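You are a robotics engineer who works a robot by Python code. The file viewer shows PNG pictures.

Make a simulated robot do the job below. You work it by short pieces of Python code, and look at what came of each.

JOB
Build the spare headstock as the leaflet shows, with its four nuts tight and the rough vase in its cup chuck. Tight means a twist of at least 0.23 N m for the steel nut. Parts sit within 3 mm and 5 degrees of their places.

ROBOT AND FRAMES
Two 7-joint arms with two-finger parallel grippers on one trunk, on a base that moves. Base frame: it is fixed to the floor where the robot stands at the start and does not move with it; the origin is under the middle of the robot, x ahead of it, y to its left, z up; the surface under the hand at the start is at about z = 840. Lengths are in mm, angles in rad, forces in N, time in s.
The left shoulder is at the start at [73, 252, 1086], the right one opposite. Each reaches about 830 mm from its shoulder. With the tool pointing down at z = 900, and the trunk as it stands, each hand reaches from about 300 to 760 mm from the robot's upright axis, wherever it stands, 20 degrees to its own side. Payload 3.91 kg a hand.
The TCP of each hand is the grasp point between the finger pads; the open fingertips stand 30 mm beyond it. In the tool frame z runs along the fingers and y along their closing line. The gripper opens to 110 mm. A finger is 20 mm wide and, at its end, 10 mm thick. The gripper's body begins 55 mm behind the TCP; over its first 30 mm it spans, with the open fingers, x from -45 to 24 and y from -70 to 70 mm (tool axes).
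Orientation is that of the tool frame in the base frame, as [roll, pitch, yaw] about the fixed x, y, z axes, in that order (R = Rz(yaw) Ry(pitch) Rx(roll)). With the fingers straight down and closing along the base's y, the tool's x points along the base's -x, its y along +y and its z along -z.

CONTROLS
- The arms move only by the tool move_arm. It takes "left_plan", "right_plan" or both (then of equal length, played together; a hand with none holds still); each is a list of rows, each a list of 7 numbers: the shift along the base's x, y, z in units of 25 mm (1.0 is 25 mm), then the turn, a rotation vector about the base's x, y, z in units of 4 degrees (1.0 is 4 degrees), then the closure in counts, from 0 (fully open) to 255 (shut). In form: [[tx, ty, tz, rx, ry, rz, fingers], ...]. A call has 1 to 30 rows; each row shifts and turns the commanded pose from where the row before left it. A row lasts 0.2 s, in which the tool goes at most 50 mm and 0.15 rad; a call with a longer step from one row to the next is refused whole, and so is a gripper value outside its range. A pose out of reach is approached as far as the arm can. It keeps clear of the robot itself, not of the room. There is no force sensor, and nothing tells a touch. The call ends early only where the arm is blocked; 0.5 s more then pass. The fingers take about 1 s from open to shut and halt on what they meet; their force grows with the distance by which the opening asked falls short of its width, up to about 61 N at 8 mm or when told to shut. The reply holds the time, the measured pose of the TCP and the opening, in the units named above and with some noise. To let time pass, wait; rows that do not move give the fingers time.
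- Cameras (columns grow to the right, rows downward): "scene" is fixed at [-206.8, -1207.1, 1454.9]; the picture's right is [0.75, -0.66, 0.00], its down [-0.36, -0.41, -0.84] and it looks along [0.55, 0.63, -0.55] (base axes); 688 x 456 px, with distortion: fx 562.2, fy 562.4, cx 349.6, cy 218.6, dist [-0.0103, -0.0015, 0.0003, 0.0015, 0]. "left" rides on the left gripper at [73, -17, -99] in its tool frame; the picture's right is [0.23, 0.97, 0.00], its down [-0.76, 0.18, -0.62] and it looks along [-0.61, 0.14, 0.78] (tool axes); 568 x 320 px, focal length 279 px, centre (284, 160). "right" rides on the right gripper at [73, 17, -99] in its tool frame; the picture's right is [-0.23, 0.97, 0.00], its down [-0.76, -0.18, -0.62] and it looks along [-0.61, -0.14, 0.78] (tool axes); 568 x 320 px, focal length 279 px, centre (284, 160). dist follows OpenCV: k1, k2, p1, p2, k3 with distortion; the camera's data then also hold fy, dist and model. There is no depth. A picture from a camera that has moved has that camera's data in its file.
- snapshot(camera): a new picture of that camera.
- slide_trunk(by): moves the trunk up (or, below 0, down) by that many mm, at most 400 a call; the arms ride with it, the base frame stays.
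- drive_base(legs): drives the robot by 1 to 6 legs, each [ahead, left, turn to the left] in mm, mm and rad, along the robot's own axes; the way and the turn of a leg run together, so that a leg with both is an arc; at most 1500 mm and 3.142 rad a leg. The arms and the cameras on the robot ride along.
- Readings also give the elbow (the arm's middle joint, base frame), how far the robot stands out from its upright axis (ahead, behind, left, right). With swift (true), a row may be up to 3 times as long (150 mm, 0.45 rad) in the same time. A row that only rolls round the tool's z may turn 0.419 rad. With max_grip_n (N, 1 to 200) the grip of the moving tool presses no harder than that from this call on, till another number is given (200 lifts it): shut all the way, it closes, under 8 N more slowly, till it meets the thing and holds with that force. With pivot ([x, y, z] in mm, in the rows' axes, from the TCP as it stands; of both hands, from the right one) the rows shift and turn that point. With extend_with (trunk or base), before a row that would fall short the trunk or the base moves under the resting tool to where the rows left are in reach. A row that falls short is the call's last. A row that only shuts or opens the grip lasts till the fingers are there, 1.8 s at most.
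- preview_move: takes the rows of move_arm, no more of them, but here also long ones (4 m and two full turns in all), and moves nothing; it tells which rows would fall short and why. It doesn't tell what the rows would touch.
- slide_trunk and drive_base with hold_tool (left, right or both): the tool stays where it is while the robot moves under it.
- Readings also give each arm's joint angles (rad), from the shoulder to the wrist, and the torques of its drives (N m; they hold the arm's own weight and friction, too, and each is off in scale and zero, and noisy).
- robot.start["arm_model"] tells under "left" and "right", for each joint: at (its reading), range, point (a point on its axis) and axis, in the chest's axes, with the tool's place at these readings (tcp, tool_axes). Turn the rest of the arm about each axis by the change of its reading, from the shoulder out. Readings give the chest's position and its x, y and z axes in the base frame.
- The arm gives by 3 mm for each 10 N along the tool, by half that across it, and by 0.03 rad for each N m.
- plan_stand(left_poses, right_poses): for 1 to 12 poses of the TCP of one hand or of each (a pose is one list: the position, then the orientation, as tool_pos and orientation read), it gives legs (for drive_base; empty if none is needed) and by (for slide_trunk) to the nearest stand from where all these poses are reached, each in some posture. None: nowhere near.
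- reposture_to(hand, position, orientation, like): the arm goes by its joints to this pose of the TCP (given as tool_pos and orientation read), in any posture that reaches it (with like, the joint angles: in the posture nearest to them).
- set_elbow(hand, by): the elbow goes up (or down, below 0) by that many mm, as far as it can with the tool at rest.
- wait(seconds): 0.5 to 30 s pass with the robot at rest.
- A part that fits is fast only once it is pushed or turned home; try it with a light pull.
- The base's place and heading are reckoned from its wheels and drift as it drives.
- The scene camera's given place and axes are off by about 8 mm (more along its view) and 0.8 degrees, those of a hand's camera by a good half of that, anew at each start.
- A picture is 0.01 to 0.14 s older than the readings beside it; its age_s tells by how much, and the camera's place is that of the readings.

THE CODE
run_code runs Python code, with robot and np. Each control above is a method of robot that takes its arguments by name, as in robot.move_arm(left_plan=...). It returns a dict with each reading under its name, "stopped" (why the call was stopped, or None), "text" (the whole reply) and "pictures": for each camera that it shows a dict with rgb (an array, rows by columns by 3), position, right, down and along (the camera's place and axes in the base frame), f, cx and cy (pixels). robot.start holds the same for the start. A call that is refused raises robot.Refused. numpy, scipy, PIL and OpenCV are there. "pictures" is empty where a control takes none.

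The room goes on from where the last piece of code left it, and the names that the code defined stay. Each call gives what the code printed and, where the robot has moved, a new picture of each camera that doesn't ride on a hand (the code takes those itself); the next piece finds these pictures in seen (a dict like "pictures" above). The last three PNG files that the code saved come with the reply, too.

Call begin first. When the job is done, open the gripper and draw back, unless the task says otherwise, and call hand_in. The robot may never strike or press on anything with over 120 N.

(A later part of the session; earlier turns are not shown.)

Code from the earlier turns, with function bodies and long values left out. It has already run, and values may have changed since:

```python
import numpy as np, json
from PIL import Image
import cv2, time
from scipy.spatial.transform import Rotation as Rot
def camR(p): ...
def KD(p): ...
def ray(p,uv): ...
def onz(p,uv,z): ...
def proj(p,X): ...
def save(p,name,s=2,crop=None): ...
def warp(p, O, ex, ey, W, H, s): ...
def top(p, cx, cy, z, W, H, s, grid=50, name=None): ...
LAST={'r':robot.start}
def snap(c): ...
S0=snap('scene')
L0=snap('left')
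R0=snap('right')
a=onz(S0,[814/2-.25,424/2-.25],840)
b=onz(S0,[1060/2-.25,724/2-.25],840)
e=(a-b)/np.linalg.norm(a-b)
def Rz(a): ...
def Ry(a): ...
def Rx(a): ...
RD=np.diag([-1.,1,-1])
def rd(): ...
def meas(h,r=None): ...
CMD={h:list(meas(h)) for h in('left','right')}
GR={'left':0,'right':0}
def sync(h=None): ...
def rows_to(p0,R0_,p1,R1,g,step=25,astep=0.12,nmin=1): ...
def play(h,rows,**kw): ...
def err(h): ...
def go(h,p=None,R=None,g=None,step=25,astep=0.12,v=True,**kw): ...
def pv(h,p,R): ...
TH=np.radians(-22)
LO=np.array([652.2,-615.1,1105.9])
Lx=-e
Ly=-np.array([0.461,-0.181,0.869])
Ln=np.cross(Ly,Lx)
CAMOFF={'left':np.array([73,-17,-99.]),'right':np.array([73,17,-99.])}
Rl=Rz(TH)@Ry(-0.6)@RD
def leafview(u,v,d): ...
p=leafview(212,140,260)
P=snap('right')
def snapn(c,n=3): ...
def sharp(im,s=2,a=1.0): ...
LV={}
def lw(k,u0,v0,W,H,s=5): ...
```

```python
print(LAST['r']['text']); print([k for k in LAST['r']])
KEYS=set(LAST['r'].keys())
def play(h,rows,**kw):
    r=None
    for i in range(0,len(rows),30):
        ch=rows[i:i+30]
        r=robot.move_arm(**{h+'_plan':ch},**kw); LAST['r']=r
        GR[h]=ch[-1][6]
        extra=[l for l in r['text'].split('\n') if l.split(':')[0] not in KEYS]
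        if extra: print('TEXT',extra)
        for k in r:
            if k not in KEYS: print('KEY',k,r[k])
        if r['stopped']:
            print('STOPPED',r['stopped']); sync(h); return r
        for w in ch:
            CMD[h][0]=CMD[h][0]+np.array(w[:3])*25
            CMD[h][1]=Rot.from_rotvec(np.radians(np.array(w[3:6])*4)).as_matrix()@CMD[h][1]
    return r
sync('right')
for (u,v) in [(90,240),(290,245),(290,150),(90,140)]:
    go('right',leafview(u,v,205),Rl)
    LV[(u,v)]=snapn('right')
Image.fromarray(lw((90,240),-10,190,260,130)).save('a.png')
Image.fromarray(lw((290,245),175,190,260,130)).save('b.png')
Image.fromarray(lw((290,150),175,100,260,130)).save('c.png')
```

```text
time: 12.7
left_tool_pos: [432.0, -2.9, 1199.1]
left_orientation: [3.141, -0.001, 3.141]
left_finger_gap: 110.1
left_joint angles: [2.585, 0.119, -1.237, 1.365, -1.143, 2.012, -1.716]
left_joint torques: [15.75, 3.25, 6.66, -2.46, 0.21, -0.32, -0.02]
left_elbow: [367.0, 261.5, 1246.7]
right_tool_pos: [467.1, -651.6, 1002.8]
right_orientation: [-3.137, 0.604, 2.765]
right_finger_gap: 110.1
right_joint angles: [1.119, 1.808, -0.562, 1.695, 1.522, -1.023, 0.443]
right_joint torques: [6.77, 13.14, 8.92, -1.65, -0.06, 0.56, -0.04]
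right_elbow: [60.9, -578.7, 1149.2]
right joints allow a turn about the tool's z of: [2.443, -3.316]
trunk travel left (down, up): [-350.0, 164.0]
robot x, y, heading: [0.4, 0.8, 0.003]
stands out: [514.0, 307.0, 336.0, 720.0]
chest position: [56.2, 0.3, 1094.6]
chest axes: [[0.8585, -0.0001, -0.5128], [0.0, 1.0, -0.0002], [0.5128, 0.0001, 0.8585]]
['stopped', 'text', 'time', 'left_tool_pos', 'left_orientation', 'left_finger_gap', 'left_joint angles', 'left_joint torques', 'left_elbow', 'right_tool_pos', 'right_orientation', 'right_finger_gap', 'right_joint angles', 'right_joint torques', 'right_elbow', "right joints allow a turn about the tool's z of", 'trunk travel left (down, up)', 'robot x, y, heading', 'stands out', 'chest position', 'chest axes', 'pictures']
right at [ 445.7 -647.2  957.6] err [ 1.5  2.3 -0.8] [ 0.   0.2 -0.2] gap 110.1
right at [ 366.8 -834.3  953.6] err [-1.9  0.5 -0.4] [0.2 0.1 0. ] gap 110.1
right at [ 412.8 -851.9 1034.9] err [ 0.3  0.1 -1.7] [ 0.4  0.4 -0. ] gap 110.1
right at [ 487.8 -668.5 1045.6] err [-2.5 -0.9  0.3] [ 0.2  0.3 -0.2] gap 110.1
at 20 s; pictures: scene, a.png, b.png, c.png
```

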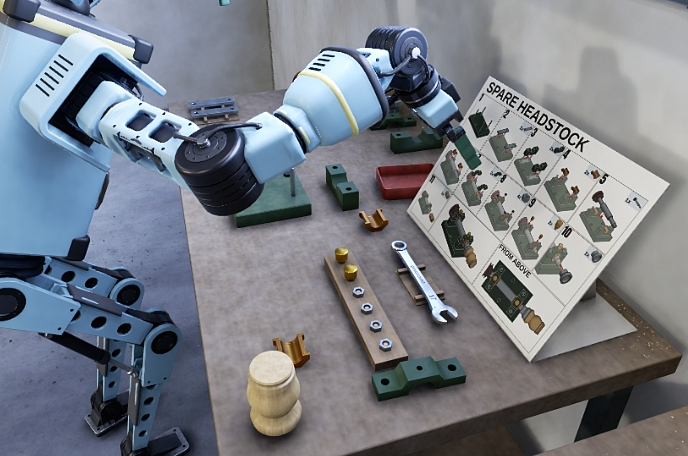

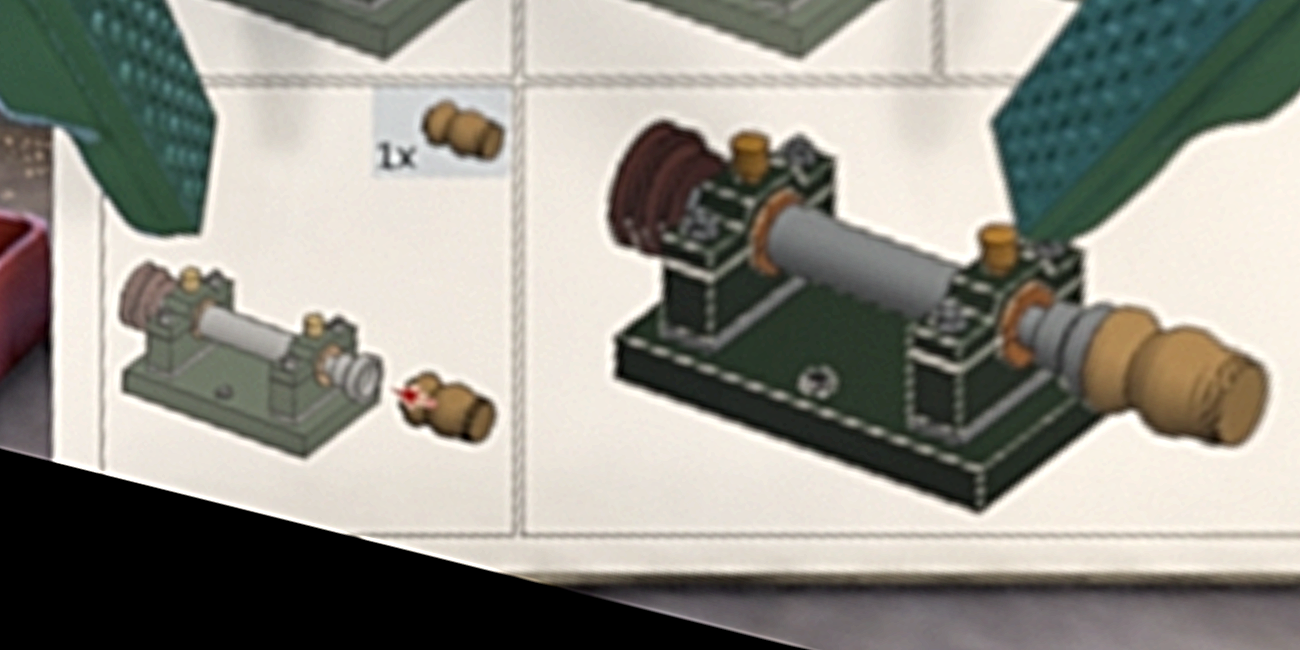

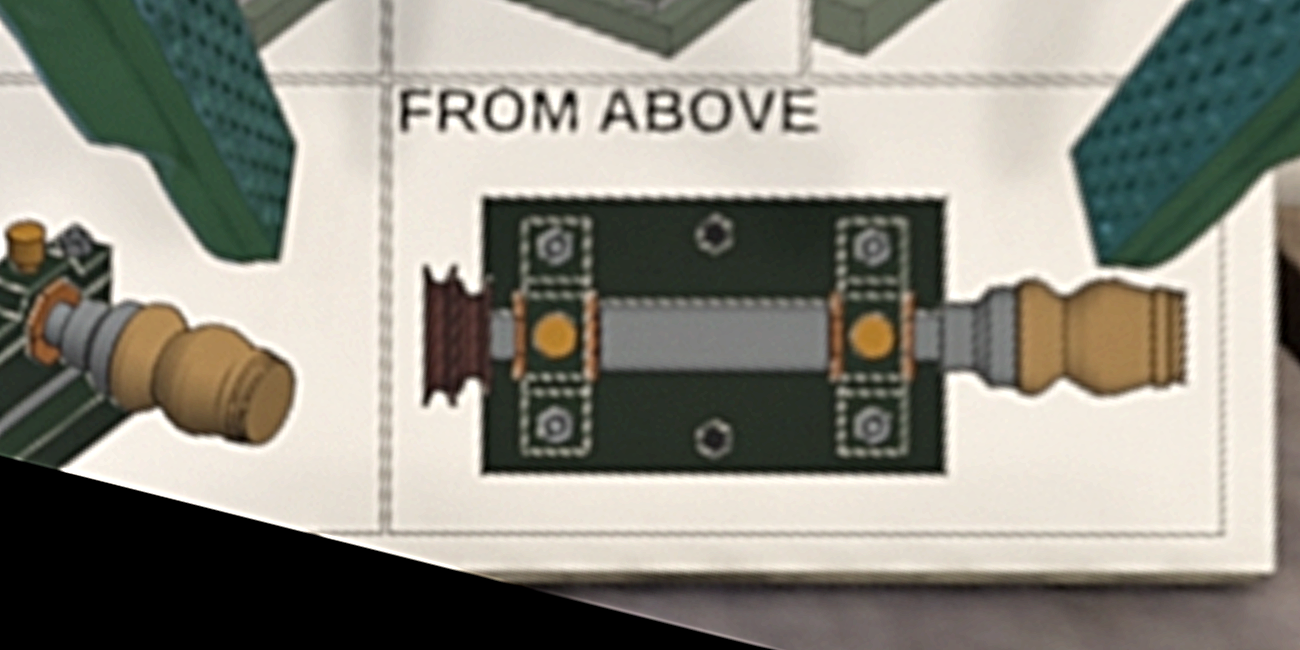

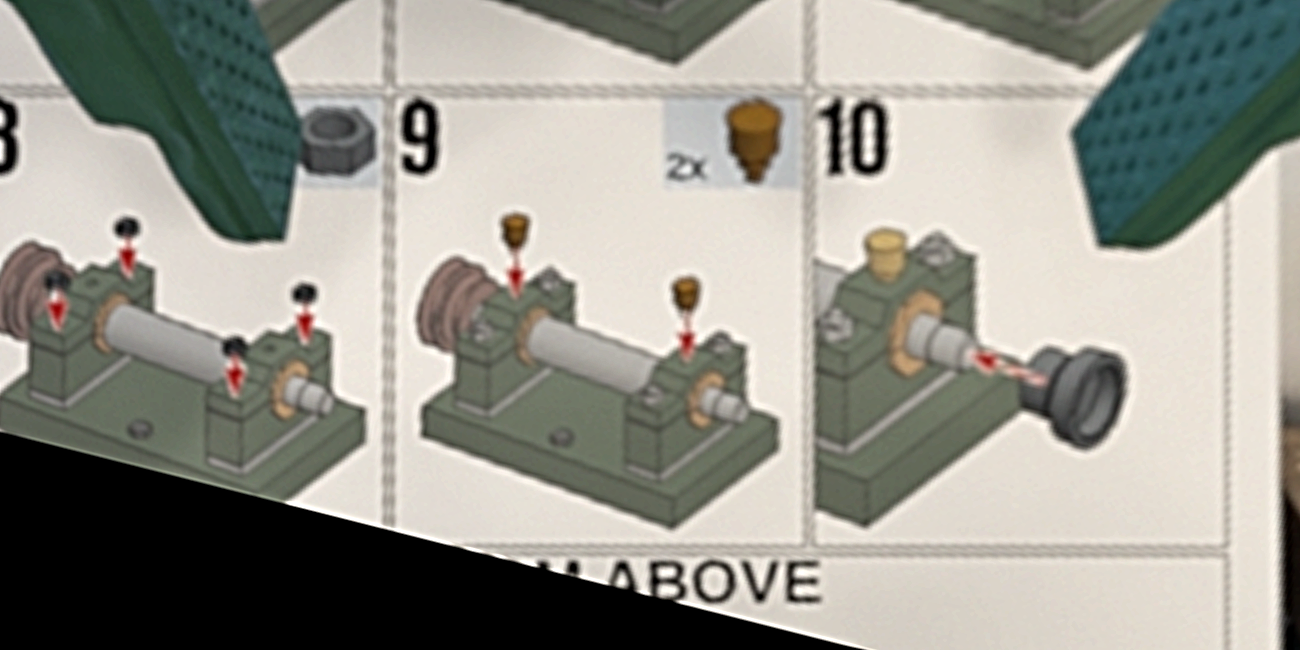

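```python
for k,p in LV.items(): print(p['R'].T@(p['position']-p['tcp']), np.degrees(Rot.from_matrix(camR(R0).T@R0['R']@p['R'].T@camR(p)).as_rotvec()))
go('right',CMD['right'][0]+[-100,40,40],Rl)
go('right',[300,-520,1100],Rz(TH)@RD)
def T2B(X,Y,z=0): 
    v=Rz(TH)@np.array([X,Y,z],float); return v
def B2T(p): return Rz(TH).T@np.array(p,float)
def pose(p,R): return list(map(float,p))+list(map(float,Rot.from_matrix(R).as_euler('xyz')))
Rd=Rz(TH)@RD
for name,L,Rr in [('chuckL',[pose(T2B(842,157,890),Rd)],None),('blockR',None,[pose(T2B(825,-66,890),Rd)]),
   ('allL',[pose(T2B(842,157,890),Rd),pose(T2B(390,346,880),Rd),pose(T2B(426,-210,900),Rd)],None),
   ('allR',None,[pose(T2B(825,-66,890),Rd),pose(T2B(520,-739,880),Rd),pose(T2B(426,-60,900),Rd)])]:
    kw={}
    if L: kw['left_poses']=L
    if Rr: kw['right_poses']=Rr
    r=robot.plan_stand(**kw); print(name,r['text'])
```

```text
[ 73.116  18.295 -99.184] [-0.047 -0.21   0.004]
[ 72.428  18.462 -99.595] [ 0.18  -0.062  0.01 ]
[  71.474   17.744 -100.794] [ 0.123 -0.063  0.002]
[ 74.157  18.759 -99.127] [ 0.058 -0.225  0.048]
[ 74.054  16.547 -99.681] [ 0.099  0.026 -0.11 ]
[ 72.537  18.541 -97.83 ] [ 0.103 -0.115 -0.016]
[ 74.645  17.512 -98.041] [-0.248 -0.078 -0.026]
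[ 72.863  18.293 -99.602] [-0.009  0.138 -0.098]
right at [ 390.4 -626.  1082.4] err [ 0.1  1.6 -2.9] [ 0.2  0.3 -0.2] gap 110.1
right at [ 301.3 -518.5 1100.7] err [1.3 1.5 0.7] [ 0.2 -0.  -0.4] gap 110.1
chuckL legs: [[75.0, -75.0, 0.0], [0.0, 0.0, -1.047]]
by: 0.0
blockR legs: [[150.0, 75.0, 0.0], [0.0, 0.0, 0.262]]
by: 0.0
allL legs: [[75.0, 0.0, 0.0], [0.0, 0.0, -1.571]]
by: 0.0
allR legs: [[75.0, -150.0, 0.0]]
by: 0.0
at 23 s; pictures: scene
```

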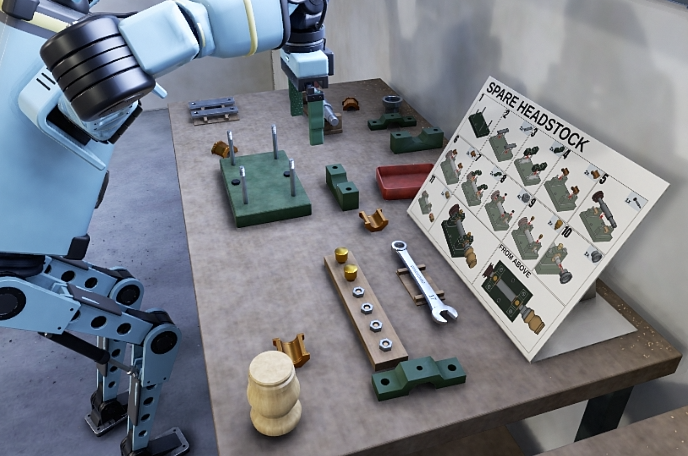

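```python
t0=time.time()
for i in range(5):
    p=snap('right'); print(p['position'],p['along'],p['age_s'])
print(time.time()-t0)
for i in range(5):
    r=robot.wait(seconds=0.5); LAST['r']=r; print(r['time'],r['right_tool_pos'],r['right_orientation'],r['right_joint angles'],r['right_joint torques'])
    p=snap('right'); print('   ',p['position'],p['R'].T@(p['position']-p['tcp']))
r=robot.move_arm(right_plan=[[0,0,0,0,0,0,0]]); print(r['pictures'].keys(), r['right_tool_pos'])
for i in range(4):
    r=robot.move_arm(right_plan=[[0,0,0,0,0,0,0]]); print(r['time'], r['right_tool_pos'],r['right_orientation'])
LAST['r']=r
```

```text
[ 239.9 -474.6 1198.9] [ 0.509 -0.36  -0.782] 0.021
[ 239.9 -474.6 1198.9] [ 0.509 -0.36  -0.782] 0.021
[ 239.9 -474.6 1198.9] [ 0.509 -0.36  -0.782] 0.021
[ 239.9 -474.6 1198.9] [ 0.509 -0.36  -0.782] 0.021
[ 239.9 -474.6 1198.9] [ 0.509 -0.36  -0.782] 0.021
2.0892746448516846
23.5 [301.5, -519.0, 1100.7] [3.139, 0.001, 2.751] [1.161, 2.138, -0.37, 1.963, 2.119, -1.677, 0.534] [2.83, 10.02, 7.08, -3.42, 0.05, 0.1, -0.01]
    [ 239.9 -475.4 1198. ] [ 73.463  17.115 -97.329]
24.0 [301.6, -519.1, 1099.9] [3.139, 0.001, 2.751] [1.161, 2.138, -0.372, 1.963, 2.117, -1.677, 0.534] [2.87, 10.14, 7.25, -3.22, 0.06, 0.05, -0.01]
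    [ 240.  -475.4 1198. ] [ 73.501  17.21  -98.129]
24.5 [301.6, -519.0, 1099.9] [3.139, 0.001, 2.751] [1.161, 2.138, -0.372, 1.963, 2.117, -1.677, 0.534] [2.8, 10.5, 7.04, -3.25, 0.08, 0.07, 0.01]
    [ 240.  -475.4 1197.9] [ 73.463  17.117 -98.029]
25.0 [301.6, -519.0, 1099.9] [3.139, 0.001, 2.751] [1.161, 2.138, -0.372, 1.963, 2.117, -1.677, 0.534] [3.14, 10.58, 7.23, -3.26, 0.08, 0.06, -0.01]
    [ 240.  -475.4 1198. ] [ 73.462  17.117 -98.129]
25.5 [301.6, -519.0, 1099.9] [3.139, 0.001, 2.751] [1.161, 2.138, -0.372, 1.963, 2.117, -1.677, 0.534] [2.85, 10.51, 7.26, -3.23, 0.05, 0.05, -0.01]
    [ 239.9 -475.4 1198. ] [ 73.555  17.079 -98.13 ]
dict_keys([]) [301.6, -519.0, 1099.9]
26.1 [301.6, -519.0, 1099.9] [3.139, 0.001, 2.751]
26.4 [301.6, -519.0, 1099.9] [3.139, 0.001, 2.751]
26.7 [301.6, -519.0, 1099.9] [3.139, 0.001, 2.751]
27.0 [301.6, -519.0, 1099.9] [3.139, 0.001, 2.751]
at 27 s; pictures: scene
```

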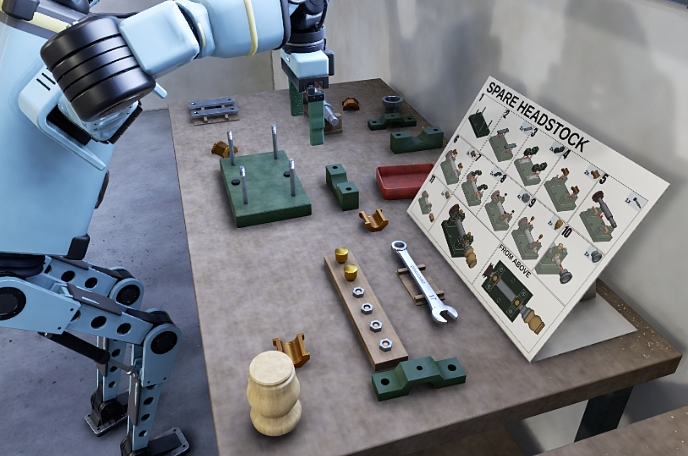

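```python
def ony(p,uv,y):
    d=ray(p,uv)[0]; o=p['position']; return o+d*(y-o[1])/d[1]
print('feet',onz(S0,[[105,430],[128,405],[190,445],[150,445]],10))
for y in(-100,-130): print('knee R',ony(S0,[180,340],y))
for y in(100,130): print('knee L',ony(S0,[145,292],y))
for y in(-100,-130): print('belly',ony(S0,[90,240],y),ony(S0,[108,178],y))
print('edge',[B2T(q) for q in onz(S0,[[169,104],[190,280],[217,455],[380,78],[682,355]],840)])
for nm,q in [('shim',T2B(390,346,880)),('shim2',T2B(390,276,880)),('plateL',T2B(426,-50,900)),('plateR',T2B(426,-220,900)),('spindle',T2B(662,203,900))]:
    for yaw in (0,90,-90):
        print(nm,yaw,pv('left',q,Rz(TH+np.radians(yaw))@RD))
```

```text
feet [[ -67.704   63.967   10.   ]
 [  21.601  106.399   10.   ]
 [ 100.549 -148.468   10.   ]
 [  12.31   -72.132   10.   ]]
knee R [ 157.777 -100.     360.685]
knee R [ 147.898 -130.     390.336]
knee L [157.228 100.    398.769]
knee L [165.583 130.    374.53 ]
belly [  17.636 -100.     754.243] [  87.283 -100.     880.962]
belly [  11.554 -130.     773.229] [  79.314 -130.     896.515]
edge [array([269.964, 428.354, 840.   ]), array([ 246.151, -404.328,  840.   ]), array([ 242.653, -754.683,  840.   ]), array([928.028, 431.534, 840.   ]), array([ 905.405, -813.231,  840.   ])]
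shim 0 every row is in reach
shim 90 every row is in reach
shim -90 left hand would fall short: row 5, 6, 7 (row 5: joint 7 at its end (1 is at the shoulder); short by 32.0 mm and 0.175 rad; another posture of the arm reaches the last pose; with extend_with the robot looks for a place from which the rows are in reach)
shim2 0 every row is in reach
shim2 90 every row is in reach
shim2 -90 left hand would fall short: row 5, 6, 7 (row 5: joint 7 at its end (1 is at the shoulder); short by 14.0 mm and 0.087 rad; another posture of the arm reaches the last pose; with extend_with the robot looks for a place from which the rows are in reach)
plateL 0 left hand would fall short: row 4 (row 4: the arm would meet the robot's body; short by 92.0 mm and 0.105 rad; no clear posture reaches the last pose from here; it does with the base -71.0 mm ahead and -71.0 to the left; it does with the tool turned by [-0.244, 0.105, 0.0] rad about the base axes; with extend_with the robot looks for a place from which the rows are in reach)
plateL 90 left hand would fall short: row 3, 4 (row 3: the arm would meet the robot's body; short by 11.0 mm and 0.035 rad; no clear posture reaches the last pose from here; it does with the base -71.0 mm ahead and -71.0 to the left; it does with the tool turned by [-0.244, -0.105, 0.0] rad about the base axes; with extend_with the robot looks for a place from which the rows are in reach)
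plateL -90 left hand would fall short: row 6, 7 (row 6: joint 7 at its end (1 is at the shoulder); short by 26.0 mm and 0.14 rad; no clear posture reaches the last pose from here; it does with the base -71.0 mm ahead and -71.0 to the left; it does with the tool turned by [-0.244, -0.105, 0.0] rad about the base axes; with extend_with the robot looks for a place from which the rows are in reach)
plateR 0 left hand would fall short: row 2, 3, 4, 5 (row 2: the arm would meet the robot's body; short by 12.0 mm and 0.017 rad; no clear posture reaches the last pose from here; it does with the base 0.0 mm ahead and -200.0 to the left; with extend_with the robot looks for a place from which the rows are in reach)
plateR 90 left hand would fall short: row 2, 3, 4, 5 (row 2: the arm would meet the robot's body; short by 12.0 mm and 0.035 rad; no clear posture reaches the last pose from here; it does with the base 0.0 mm ahead and -200.0 to the left; with extend_with the robot looks for a place from which the rows are in reach)
plateR -90 left hand would fall short: row 3, 4, 5, 6, 7 (row 3: the arm would meet the robot's body; short by 34.0 mm and 0.14 rad; no clear posture reaches the last pose from here; it does with the base 0.0 mm ahead and -200.0 to the left; with extend_with the robot looks for a place from which the rows are in reach)
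spindle 0 left hand would fall short: row 3, 4 (row 3: the arm would meet the robot's body; short by 5.0 mm and 0.0 rad; no clear posture reaches the last pose from here; it does with the base 71.0 mm ahead and -71.0 to the left; it does with the tool turned by [-0.192, -0.489, 0.0] rad about the base axes; with extend_with the robot looks for a place from which the rows are in reach)
spindle 90 left hand would fall short: row 3, 4 (row 3: the arm would meet the robot's body; short by 6.0 mm and 0.017 rad; no clear posture reaches the last pose from here; it does with the base 71.0 mm ahead and -71.0 to the left; it does with the tool turned by [-0.192, -0.489, 0.0] rad about the base axes; with extend_with the robot looks for a place from which the rows are in reach)
spindle -90 left hand would fall short: row 4, 5, 6, 7 (row 4: joint 7 at its end (1 is at the shoulder); short by 28.0 mm and 0.14 rad; no clear posture reaches the last pose from here; it does with the base 71.0 mm ahead and -71.0 to the left; it does with the tool turned by [-0.192, -0.489, 0.0] rad about the base axes; with extend_with the robot looks for a place from which the rows are in reach)
at 27 s; pictures: scene
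```

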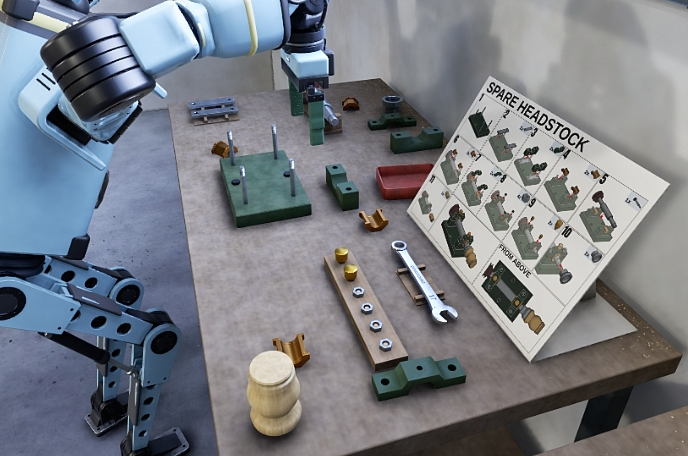

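```python
TH=np.radians(-21.2)
r=robot.drive_base(legs=[[-50,-124,0],[0,0,float(TH)]]); LAST['r']=r; sync(); print(r['text'])
Rd=Rz(TH)@RD
for h in('left','right'):
  for nm,q in [('plateL',T2B(380,-50,900)),('plateL2',T2B(470,-50,900)),('plateR',T2B(380,-220,900)),('plateR2',T2B(470,-220,900))]:
    for yaw in (0,90,-90):
        print(h,nm,yaw,pv(h,q,Rz(TH+np.radians(yaw))@RD)[:230])
```

```text
time: 30.0
left_tool_pos: [352.5, -284.2, 1198.9]
left_orientation: [-3.142, 0.0, 2.767]
left_finger_gap: 110.1
left_joint angles: [2.578, 0.12, -1.241, 1.372, -1.145, 2.009, -1.714]
left_joint torques: [15.49, 3.31, 7.04, -2.19, 0.19, -0.35, -0.02]
left_elbow: [386.2, -13.2, 1246.8]
right_tool_pos: [40.9, -716.6, 1099.3]
right_orientation: [3.14, 0.002, 2.378]
right_finger_gap: 110.1
right_joint angles: [1.161, 2.138, -0.37, 1.965, 2.119, -1.677, 0.534]
right_joint torques: [2.52, 10.84, 7.54, -3.4, 0.04, -0.04, 0.04]
right_elbow: [-251.0, -626.5, 1241.0]
trunk travel left (down, up): [-351.0, 163.0]
robot x, y, heading: [-48.1, -127.4, -0.378]
stands out: [480.0, 306.0, 336.0, 609.0]
chest position: [1.6, -144.3, 1097.5]
chest axes: [[0.8, -0.3157, -0.5103], [0.3671, 0.9302, -0.0001], [0.4747, -0.1872, 0.86]]
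left plateL 0 every row is in reach
left plateL 90 every row is in reach
left plateL -90 left hand would fall short: row 6 (row 6: joint 7 at its end (1 is at the shoulder); short by 9.0 mm and 0.052 rad; another posture of the arm reaches the last pose; with extend_with the robot looks for a place from which the rows
left plateL2 0 every row is in reach
left plateL2 90 every row is in reach
left plateL2 -90 left hand would fall short: row 6 (row 6: joint 7 at its end (1 is at the shoulder); short by 53.0 mm and 0.279 rad; another posture of the arm reaches the last pose; with extend_with the robot looks for a place from which the row
left plateR 0 every row is in reach
left plateR 90 every row is in reach
left plateR -90 every row is in reach
left plateR2 0 every row is in reach
left plateR2 90 every row is in reach
left plateR2 -90 left hand would fall short: row 6 (row 6: joint 7 at its end (1 is at the shoulder); short by 44.0 mm and 0.227 rad; another posture of the arm reaches the last pose; with extend_with the robot looks for a place from which the row
right plateL 0 right hand would fall short: row 5, 6, 7 (row 5: joint 2 at its end (1 is at the shoulder); short by 13.0 mm and 0.017 rad; another posture of the arm reaches the last pose; with extend_with the robot looks for a place from which 
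right plateL 90 right hand would fall short: row 5, 6, 7 (row 5: joint 2 at its end (1 is at the shoulder); short by 13.0 mm and 0.052 rad; another posture of the arm reaches the last pose; with extend_with the robot looks for a place from which 
right plateL -90 right hand would fall short: row 5, 6, 7 (row 5: joint 2 at its end (1 is at the shoulder); short by 13.0 mm and 0.017 rad; another posture of the arm reaches the last pose; with extend_with the robot looks for a place from which 
right plateL2 0 right hand would fall short: row 5, 6, 7 (row 5: joint 2 at its end (1 is at the shoulder); short by 20.0 mm and 0.017 rad; another posture of the arm reaches the last pose; with extend_with the robot looks for a place from which 
right plateL2 90 right hand would fall short: row 5, 6, 7 (row 5: joint 2 at its end (1 is at the shoulder); short by 20.0 mm and 0.052 rad; another posture of the arm reaches the last pose; with extend_with the robot looks for a place from which 
right plateL2 -90 right hand would fall short: row 5, 6, 7 (row 5: joint 2 at its end (1 is at the shoulder); short by 20.0 mm and 0.035 rad; another posture of the arm reaches the last pose; with extend_with the robot looks for a place from which 
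right plateR 0 right hand would fall short: row 5 (row 5: joint 2 at its end (1 is at the shoulder); short by 17.0 mm and 0.017 rad; another posture of the arm reaches the last pose; with extend_with the robot looks for a place from which the ro
right plateR 90 right hand would fall short: row 7 (row 7: joint 2 at its end (1 is at the shoulder); short by 18.0 mm and 0.07 rad; another posture of the arm reaches the last pose; with extend_with the robot looks for a place from which the row
right plateR -90 right hand would fall short: row 5 (row 5: joint 2, 7 at its end (1 is at the shoulder); short by 42.0 mm and 0.105 rad; another posture of the arm reaches the last pose; with extend_with the robot looks for a place from which the
right plateR2 0 right hand would fall short: row 6 (row 6: joint 2 at its end (1 is at the shoulder); short by 35.0 mm and 0.035 rad; another posture of the arm reaches the last pose; with extend_with the robot looks for a place from which the ro
right plateR2 90 right hand would fall short: row 7 (row 7: joint 2 at its end (1 is at the shoulder); short by 36.0 mm and 0.14 rad; another posture of the arm reaches the last pose; with extend_with the robot looks for a place from which the row
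right plateR2 -90 right hand would fall short: row 6 (row 6: joint 2 at its end (1 is at the shoulder); short by 35.0 mm and 0.07 rad; another posture of the arm reaches the last pose; with extend_with the robot looks for a place from which the row
at 30 s; pictures: scene
```

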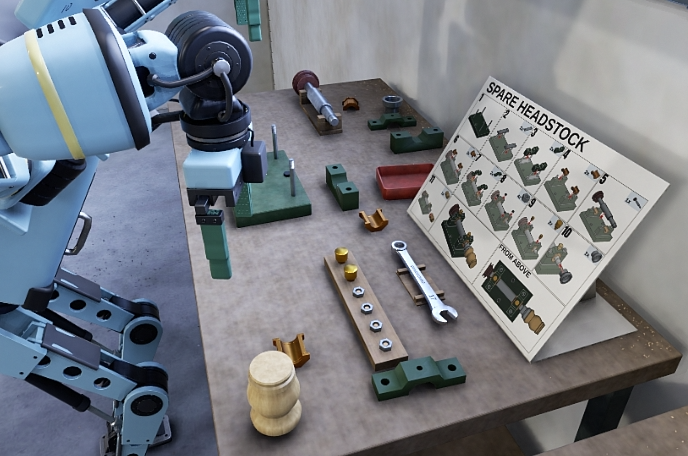

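```python
import pickle
FR={'R':Rz(TH),'t':np.zeros(3)}   # base = R@T + t
def T2B(p): return FR['R']@np.array(p,float)+FR['t']
def B2T(p): return FR['R'].T@(np.array(p,float)-FR['t'])
def meas(h,r=None):
    r=r or LAST['r']
    return B2T(r[h+'_tool_pos']),FR['R'].T@Rot.from_euler('xyz',r[h+'_orientation']).as_matrix()
def toB(rows): return [[float(x) for x in list(FR['R']@np.array(w[:3]))+list(FR['R']@np.array(w[3:6]))]+[w[6]] for w in rows]
class Short(Exception): pass
def play(h,rows,tol=6,**kw):
    r=None
    if 'pivot' in kw: raise ValueError
    for i in range(0,len(rows),30):
        ch=rows[i:i+30]
        r=robot.move_arm(**{h+'_plan':toB(ch)},**kw); LAST['r']=r
        GR[h]=ch[-1][6]
        extra=[l for l in r['text'].split('\n') if l.split(':')[0] not in KEYS and 'allow a turn' not in l]
        if extra: print('TEXT',extra)
        if r['stopped']:
            print('STOPPED',r['stopped']); sync(h); raise Short(r['stopped'])
        for w in ch:
            CMD[h][0]=CMD[h][0]+np.array(w[:3])*25
            CMD[h][1]=Rot.from_rotvec(np.radians(np.array(w[3:6])*4)).as_matrix()@CMD[h][1]
        e=err(h)
        if extra and (np.linalg.norm(e[0])>tol or np.linalg.norm(e[1])>2):
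            sync(h); raise Short(str(e))
        if np.linalg.norm(e[0])>15 or np.linalg.norm(e[1])>6:
            print('BIG ERR',e); sync(h); raise Short(str(e))
    return r
def pv(h,p,R):
    rows=rows_to(CMD[h][0],CMD[h][1],p,R,GR[h],60,0.25)
    r=robot.preview_move(**{h+'_plan':toB(rows)}); return r['text']
def ok(h,p,R): return pv(h,p,R).startswith('every')
def snap(c):
    r=robot.snapshot(camera=c)
    p=dict(r['pictures'][c]); p['cam']=c
    p['position']=B2T(p['position'])
    for k in('right','down','along'): p[k]=FR['R'].T@np.array(p[k])
    if c!='scene':
        r=LAST['r']
        p['tcp'],p['R']=meas(c); p['gap']=r[c+'_finger_gap']; p['cmd']=(CMD[c][0].copy(),CMD[c][1].copy())
        p['q']=np.array(r[c+'_joint angles']); p['chest']=(np.array(r['chest position']),np.array(r['chest axes']))
    return p
def wait(s=0.5):
    r=robot.wait(seconds=s); LAST['r']=r; return r
def RR(yaw=0,pitch=0,roll=0):
    # yaw about z; pitch>0 leans fingers toward the camera-far side (forward); roll>0 leans fingers to the left
    return Rz(np.radians(yaw))@Ry(np.radians(-pitch))@Rx(np.radians(roll))@RD
sync()
print(CMD)
go('left',[430,-60,1100],RR()); wait()
P=snap('left'); save(P,'a.png',2.5)
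top(P,480,-100,840,700,500,1.8,50,'b.png')
r=robot.set_elbow(hand='right',by=-150); LAST['r']=r; sync('right'); print(r['text'])
```

```text
{'left': [array([ 431.418, -137.494, 1198.9  ]), array([[-1.   ,  0.005,  0.   ],
       [ 0.005,  1.   ,  0.   ],
       [ 0.   ,  0.   , -1.   ]])], 'right': [array([ 297.272, -653.313, 1099.3  ]), array([[-0.924,  0.383,  0.002],
       [ 0.383,  0.924,  0.001],
       [-0.002,  0.002, -1.   ]])]}
left at [ 429.393  -61.482 1099.6  ] err [-0.6 -1.5 -0.4] [-0.1  0.  -0.3] gap 110.1
time: 33.5
left_tool_pos: [377.9, -212.8, 1099.6]
left_orientation: [-3.142, 0.0, 2.767]
left_finger_gap: 110.1
left_joint angles: [2.496, 0.433, -1.415, 1.791, -1.147, 1.791, -1.709]
left_joint torques: [15.92, 1.55, 7.76, -2.53, 0.23, -0.25, 0.01]
left_elbow: [422.0, 81.4, 1211.6]
right_tool_pos: [40.1, -717.7, 1100.2]
right_orientation: [3.14, 0.002, 2.375]
right_finger_gap: 110.1
right_joint angles: [1.487, 1.822, -0.417, 1.963, 1.944, -2.002, 0.702]
right_joint torques: [3.28, 8.21, 7.41, -1.79, 0.13, -0.06, -0.03]
right_elbow: [-231.1, -671.0, 1149.6]
right hand out of reach, approached as far as the arm can: row 1
trunk travel left (down, up): [-351.0, 163.0]
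robot x, y, heading: [-48.1, -127.4, -0.38]
stands out: [476.0, 306.0, 428.0, 646.0]
chest position: [3.1, -144.7, 1098.0]
chest axes: [[0.7999, -0.3161, -0.5101], [0.3675, 0.93, -0.0001], [0.4745, -0.1874, 0.8601]]
at 33 s; pictures: scene, a.png, b.png
```

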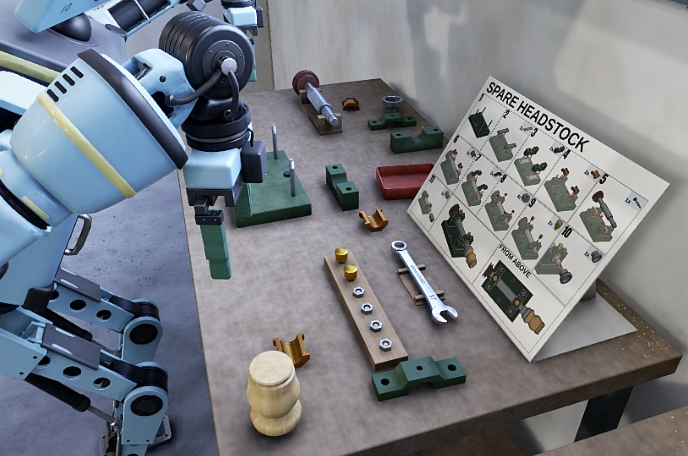

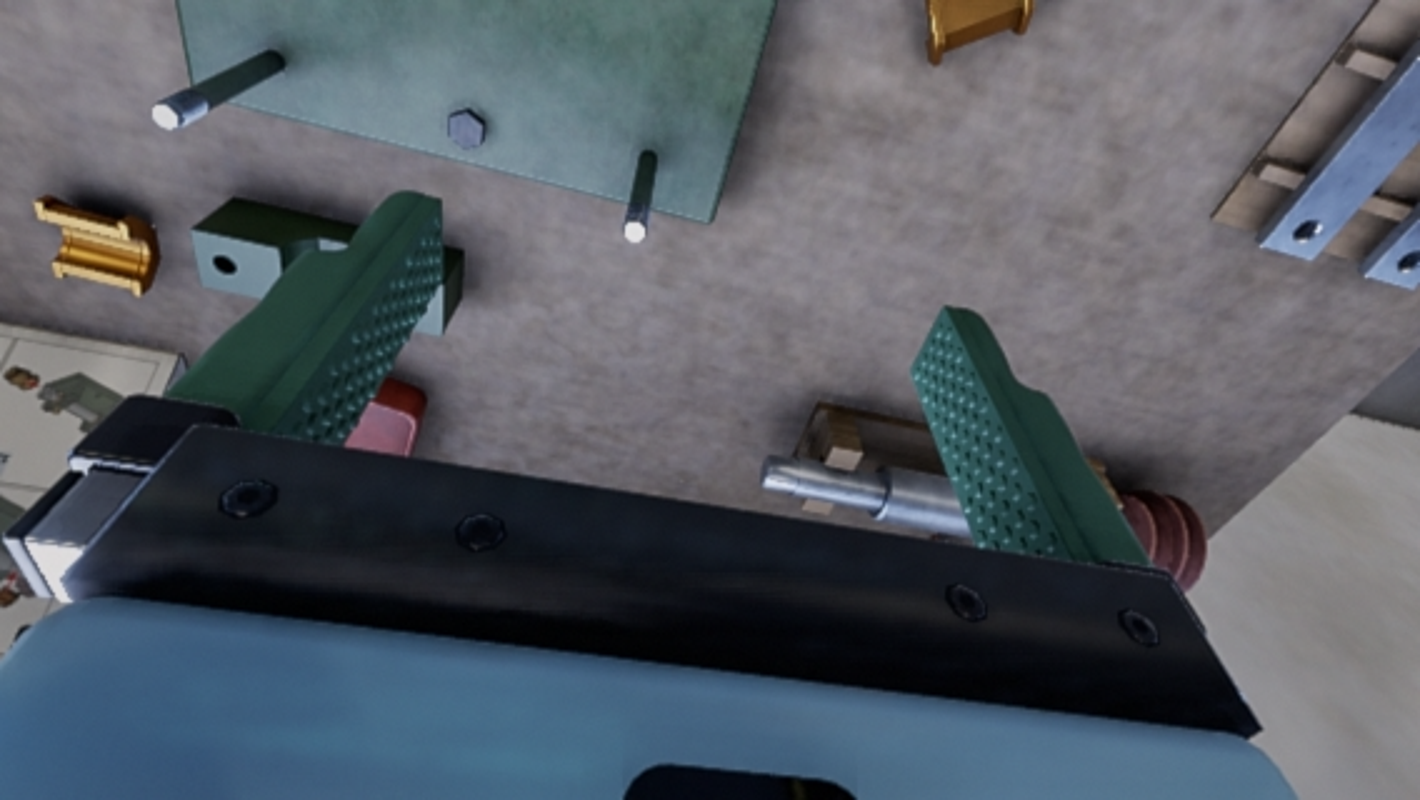

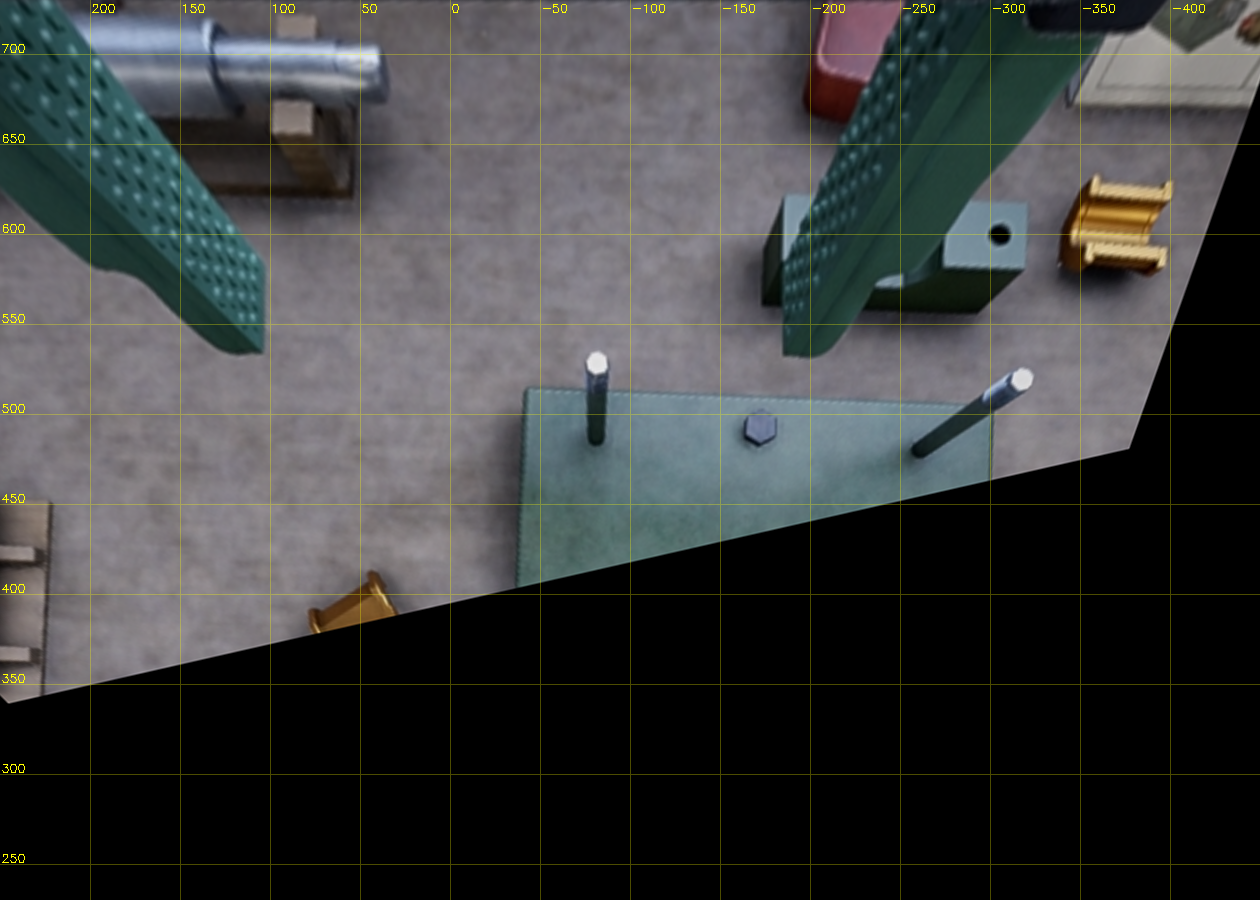

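```python
CAMR={'left':L0['R'].T@camR(L0),'right':R0['R'].T@camR(R0)}
def aim(h,target,R,dist,uv=(284,85)):
    d=np.array([(uv[0]-284)/279.3,(uv[1]-160)/279.3,1]); d/=np.linalg.norm(d)
    return np.array(target,float)-R@(CAMR[h]@d*dist+CAMOFF[h])
VL=[]
tg=np.array([430,-165,870.])
views=[(0,-15,0,360),(0,0,0,330),(0,-22,0,300),(-35,-10,0,330),(-35,-15,-10,400),(35,-10,0,330),(35,0,10,380),(70,-15,0,320),(-70,-15,0,330),(-70,0,0,330),(-100,-15,0,340),(-100,5,0,340),(0,-15,15,340),(0,-15,-15,340)]
for yaw,pi,ro,d in views:
    R=RR(yaw,pi,ro); p=aim('left',tg,R,d)
    o=pv('left',p,R)
    print(yaw,pi,ro,p,o[:120])
    if o.startswith('every') and p[2]>1020:
        go('left',p,R); wait(); VL.append(snap('left'))
def sheet(ps,name,cols=3,s=1):
    ims=[(p['rgb'] if isinstance(p,dict) else p) for p in ps]
    H=max(i.shape[0] for i in ims); W=max(i.shape[1] for i in ims)
    rows=(len(ims)+cols-1)//cols
    out=np.zeros((rows*H,cols*W,3),np.uint8)
    for i,im in enumerate(ims): out[(i//cols)*H:(i//cols)*H+im.shape[0],(i%cols)*W:(i%cols)*W+im.shape[1]]=im
    save(out,name,s)
sheet(VL,'a.png')
```

```text
0 -15 0 [ 425.064 -180.354 1110.544] every row is in reach
left at [ 425.594 -182.763 1110.3  ] err [ 0.5 -2.4 -0.2] [-0.1 -0.1 -0.1] gap 110.1
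0 0 0 [ 374.643 -177.658 1073.564] every row is in reach
left at [ 376.03  -179.142 1073.2  ] err [ 1.4 -1.5 -0.4] [-0.  -0.1  0. ] gap 110.1
0 -22 0 [ 455.446 -174.962 1049.604] every row is in reach
left at [ 456.527 -176.236 1050.2  ] err [ 1.1 -1.3  0.6] [ 0.1  0.  -0.1] gap 110.1
-35 -10 0 [ 407.039 -164.375 1080.084] every row is in reach
left at [ 407.166 -165.671 1080.3  ] err [ 0.1 -1.3  0.2] [ 0.  -0.   0.1] gap 110.1
-35 -15 -10 [ 437.221 -136.079 1149.245] every row is in reach
left at [ 438.281 -134.725 1149.1  ] err [ 1.1  1.4 -0.1] [-0.2  0.1 -0.3] gap 110.1
35 -10 0 [ 421.559 -186.362 1080.084] every row is in reach
left at [ 422.354 -187.131 1080.   ] err [ 0.8 -0.8 -0.1] [0.3 0.1 0. ] gap 110.1
35 0 10 [ 403.253 -257.219 1112.64 ] left hand would fall short: row 2 (row 2: the arm would meet the robot's body; short by 10.0 mm and 0.035 rad; the last 
70 -15 0 [ 441.255 -168.458 1071.092] every row is in reach
left at [ 441.668 -169.45  1070.6  ] err [ 0.4 -1.  -0.5] [ 0.4 -0.2  0.2] gap 110.1
-70 -15 0 [ 417.837 -168.592 1080.955] every row is in reach
left at [ 417.198 -168.859 1081.6  ] err [-0.6 -0.3  0.6] [ 0.1  0.  -0.1] gap 110.1
-70 0 0 [ 399.173 -117.311 1073.564] every row is in reach
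left at [ 399.354 -117.324 1072.5  ] err [ 0.2 -0.  -1.1] [-0.3 -0.2  0. ] gap 110.1
-100 -15 0 [ 417.026 -160.511 1090.818] left hand would fall short: row 2, 3 (row 2: joint 6, 7 at its end (1 is at the shoulder); short by 7.0 mm and 0.07 rad;
-100 5 0 [ 430.118  -86.263 1076.76 ] left hand would fall short: row 2, 3 (row 2: joint 6, 7 at its end (1 is at the shoulder); short by 7.0 mm and 0.087 rad
0 -15 15 [ 425.048 -233.154 1080.427] left hand would fall short: row 5 (row 5: the arm would meet the robot's body; short by 19.0 mm and 0.192 rad; the last 
0 -15 -15 [ 426.864 -123.035 1087.205] every row is in reach
left at [ 426.973 -122.164 1084.7  ] err [ 0.1  0.9 -2.5] [-0.1  0.   0.1] gap 110.1
at 58 s; pictures: scene, a.png
```

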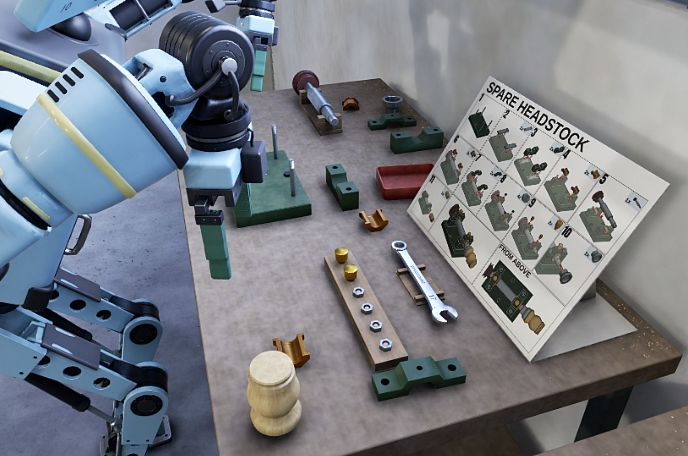

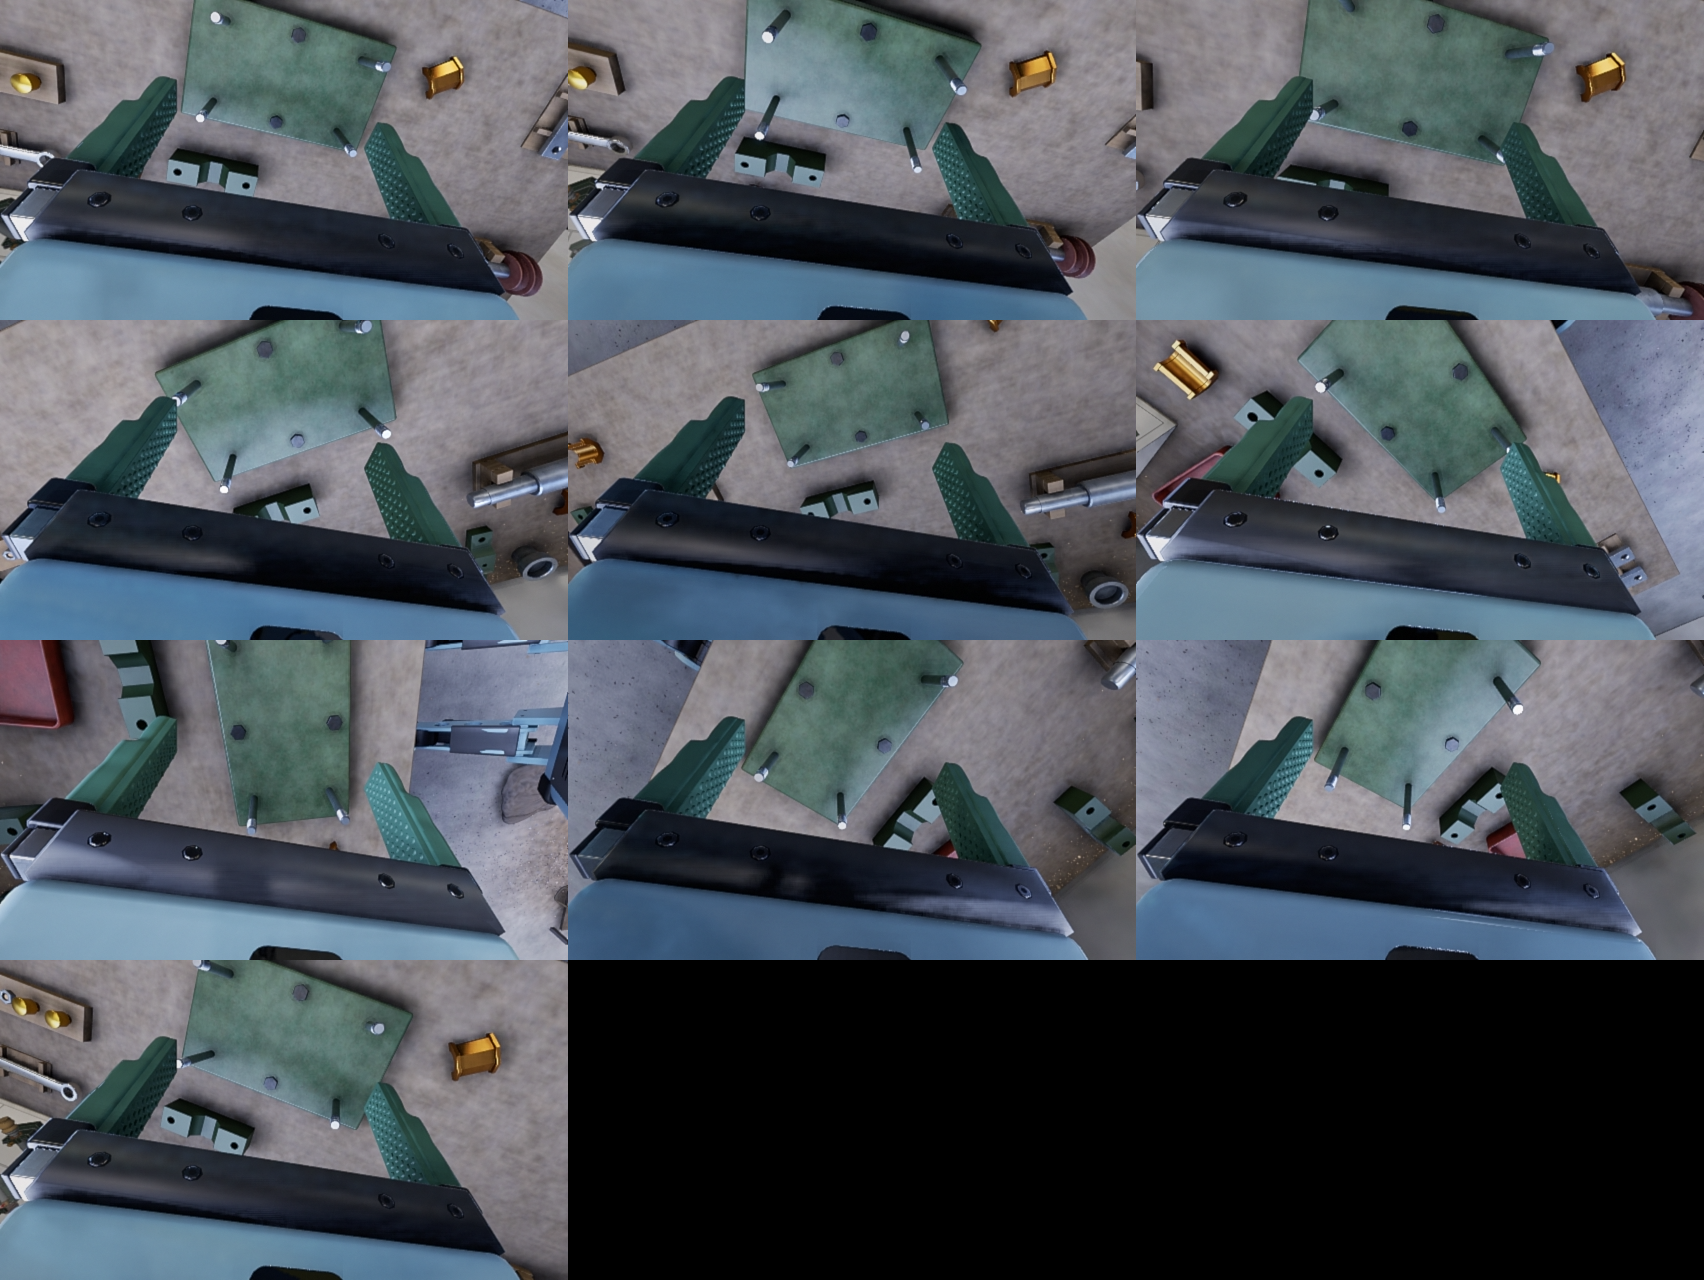

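```python
def gmask(h):
    m=np.full((320,568),255,np.uint8)
    if h=='left':
        polys=[[(160,400),(195,345),(305,245),(345,240),(385,185),(450,190),(450,295),(350,450)],
               [(940,298),(985,307),(1025,380),(1055,387),(1160,565),(965,555),(902,370)],
               [(0,520),(65,450),(125,388),(230,395),(350,435),(1180,562),(1275,730),(1310,800),(0,800)]]
        polys=[np.array(q)/2.5 for q in polys]
    else:
        polys=[[(160,500),(258,335),(295,315),(335,255),(368,255),(395,310),(320,500)],
               [(792,160),(848,153),(890,205),(935,208),(1095,360),(905,415),(792,240)],
               [(40,640),(125,500),(200,487),(320,490),(905,400),(1020,365),(1100,355),(1136,375),(1136,640)]]
        polys=[np.array(q)/2. for q in polys]
    for q in polys: cv2.fillPoly(m,[np.round(q).astype(np.int32)],0)
    return cv2.erode(m,np.ones((5,5),np.uint8))
GM={h:gmask(h) for h in('left','right')}
def setpose(p,C,Rc):
    q=dict(p); q['position']=C; q['right'],q['down'],q['along']=Rc.T; return q
def rectg(p,x0,x1,y0,y1,z,s=1.0,mask=None):
    # rows: x increasing, cols: y increasing
    yy,xx=np.meshgrid(np.arange(y0,y1,1/s),np.arange(x0,x1,1/s))
    uv=proj(p,np.c_[xx.ravel(),yy.ravel(),np.full(xx.size,z)]).reshape(xx.shape+(2,)).astype(np.float32)
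    im=cv2.remap(np.ascontiguousarray(p['rgb']),uv[...,0],uv[...,1],cv2.INTER_CUBIC)
    m=cv2.remap(GM[p['cam']] if mask is None else mask,uv[...,0],uv[...,1],cv2.INTER_NEAREST)
    return im,m>0
def hp(im,m,s1=1.2,s2=7):
    g=np.log(im.astype(np.float32).mean(2)+5); w=m.astype(np.float32)
    b=lambda a,s: cv2.GaussianBlur(a,(0,0),s)
    return (b(g*w,s1)/(b(w,s1)+1e-6)-b(g*w,s2)/(b(w,s2)+1e-6))*w
def subpk(c):
    _,mx,_,(j,i)=cv2.minMaxLoc(c)
    if i in(0,c.shape[0]-1) or j in(0,c.shape[1]-1): return None
    a=c[i-1:i+2,j-1:j+2].astype(float)
    gx=(a[1,2]-a[1,0])/2; gy=(a[2,1]-a[0,1])/2
    H=np.array([[a[2,1]+a[0,1]-2*a[1,1],(a[2,2]+a[0,0]-a[0,2]-a[2,0])/4],[0,a[1,2]+a[1,0]-2*a[1,1]]]); H[1,0]=H[0,1]
    if np.linalg.det(H)<=1e-9: return None
    d=-np.linalg.solve(H,[gy,gx])
    if abs(d).max()>1: return None
    return i+d[0],j+d[1],mx
def colmask(im,kind):
    f=cv2.GaussianBlur(im,(0,0),1).astype(float); R_,G_,B_=f[...,0],f[...,1],f[...,2]; v=f.mean(2)
    if kind=='table': m=(R_>=G_-1)&(R_-B_>-6)&(R_-B_<0.28*v)&(v>70)&(v<200)&(R_-G_<0.2*v)
    else: m=(G_>R_+8)&(G_>B_-3)&(v>45)
    return cv2.erode(m.astype(np.uint8),np.ones((7,7),np.uint8))>0
def tracks(V,planes,hw=16,sr=10,stepg=22,thr=0.7):
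    pts=[];obs=[]
    for k,(x0,x1,y0,y1,z,kind) in enumerate(planes):
        ims=[]
        for p in V:
            im,m=rectg(p,x0-30,x1+30,y0-30,y1+30,z); m&=colmask(im,kind); ims.append((hp(im,m),m))
        for x in range(x0+hw,x1-hw+1,stepg):
            for y in range(y0+hw,y1-hw+1,stepg):
                i,j=x-x0+30,y-y0+30; X=np.array([x,y,z],float)
                vis=[n for n,(g,m) in enumerate(ims) if m[i-hw:i+hw+1,j-hw:j+hw+1].mean()>0.97]
                if len(vis)<2: continue
                sc=[((V[n]['position']-X)[2]/np.linalg.norm(V[n]['position']-X)**2) for n in vis]
                ref=vis[int(np.argmax(sc))]; T=ims[ref][0][i-hw:i+hw+1,j-hw:j+hw+1]
                o=[(ref,proj(V[ref],X))]
                for n in vis:
                    if n==ref: continue
                    c=cv2.matchTemplate(ims[n][0][i-hw-sr:i+hw+sr+1,j-hw-sr:j+hw+sr+1],T,cv2.TM_CCOEFF_NORMED)
                    q=subpk(c)
                    if q and q[2]>thr: o.append((n,proj(V[n],X+[q[0]-sr,q[1]-sr,0])))
                if len(o)>=2:
                    for n,uv in o: obs.append((n,len(pts),uv[0],uv[1]))
                    pts.append((x,y,k))
    return np.array(pts,float),np.array(obs)
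planes=[(280,660,-480,220,840,'table'),(350,495,-280,-50,863,'plate')]
pts,obs=tracks(VL,planes)
print(len(pts),len(obs),(pts[:,2]==1).sum(),np.bincount(obs[:,0].astype(int)))
im,m=rectg(VL[0],250,700,-500,250,840); mm=m&colmask(im,'table')
sheet([im,np.repeat(np.clip(128+hp(im,mm)*1500,0,255).astype(np.uint8)[...,None],3,2)],'a.png',1,1.5)
```

```text
189 712 35 [126  74 114  67 100  54  37  36  17  87]
at 58 s; pictures: a.png
```

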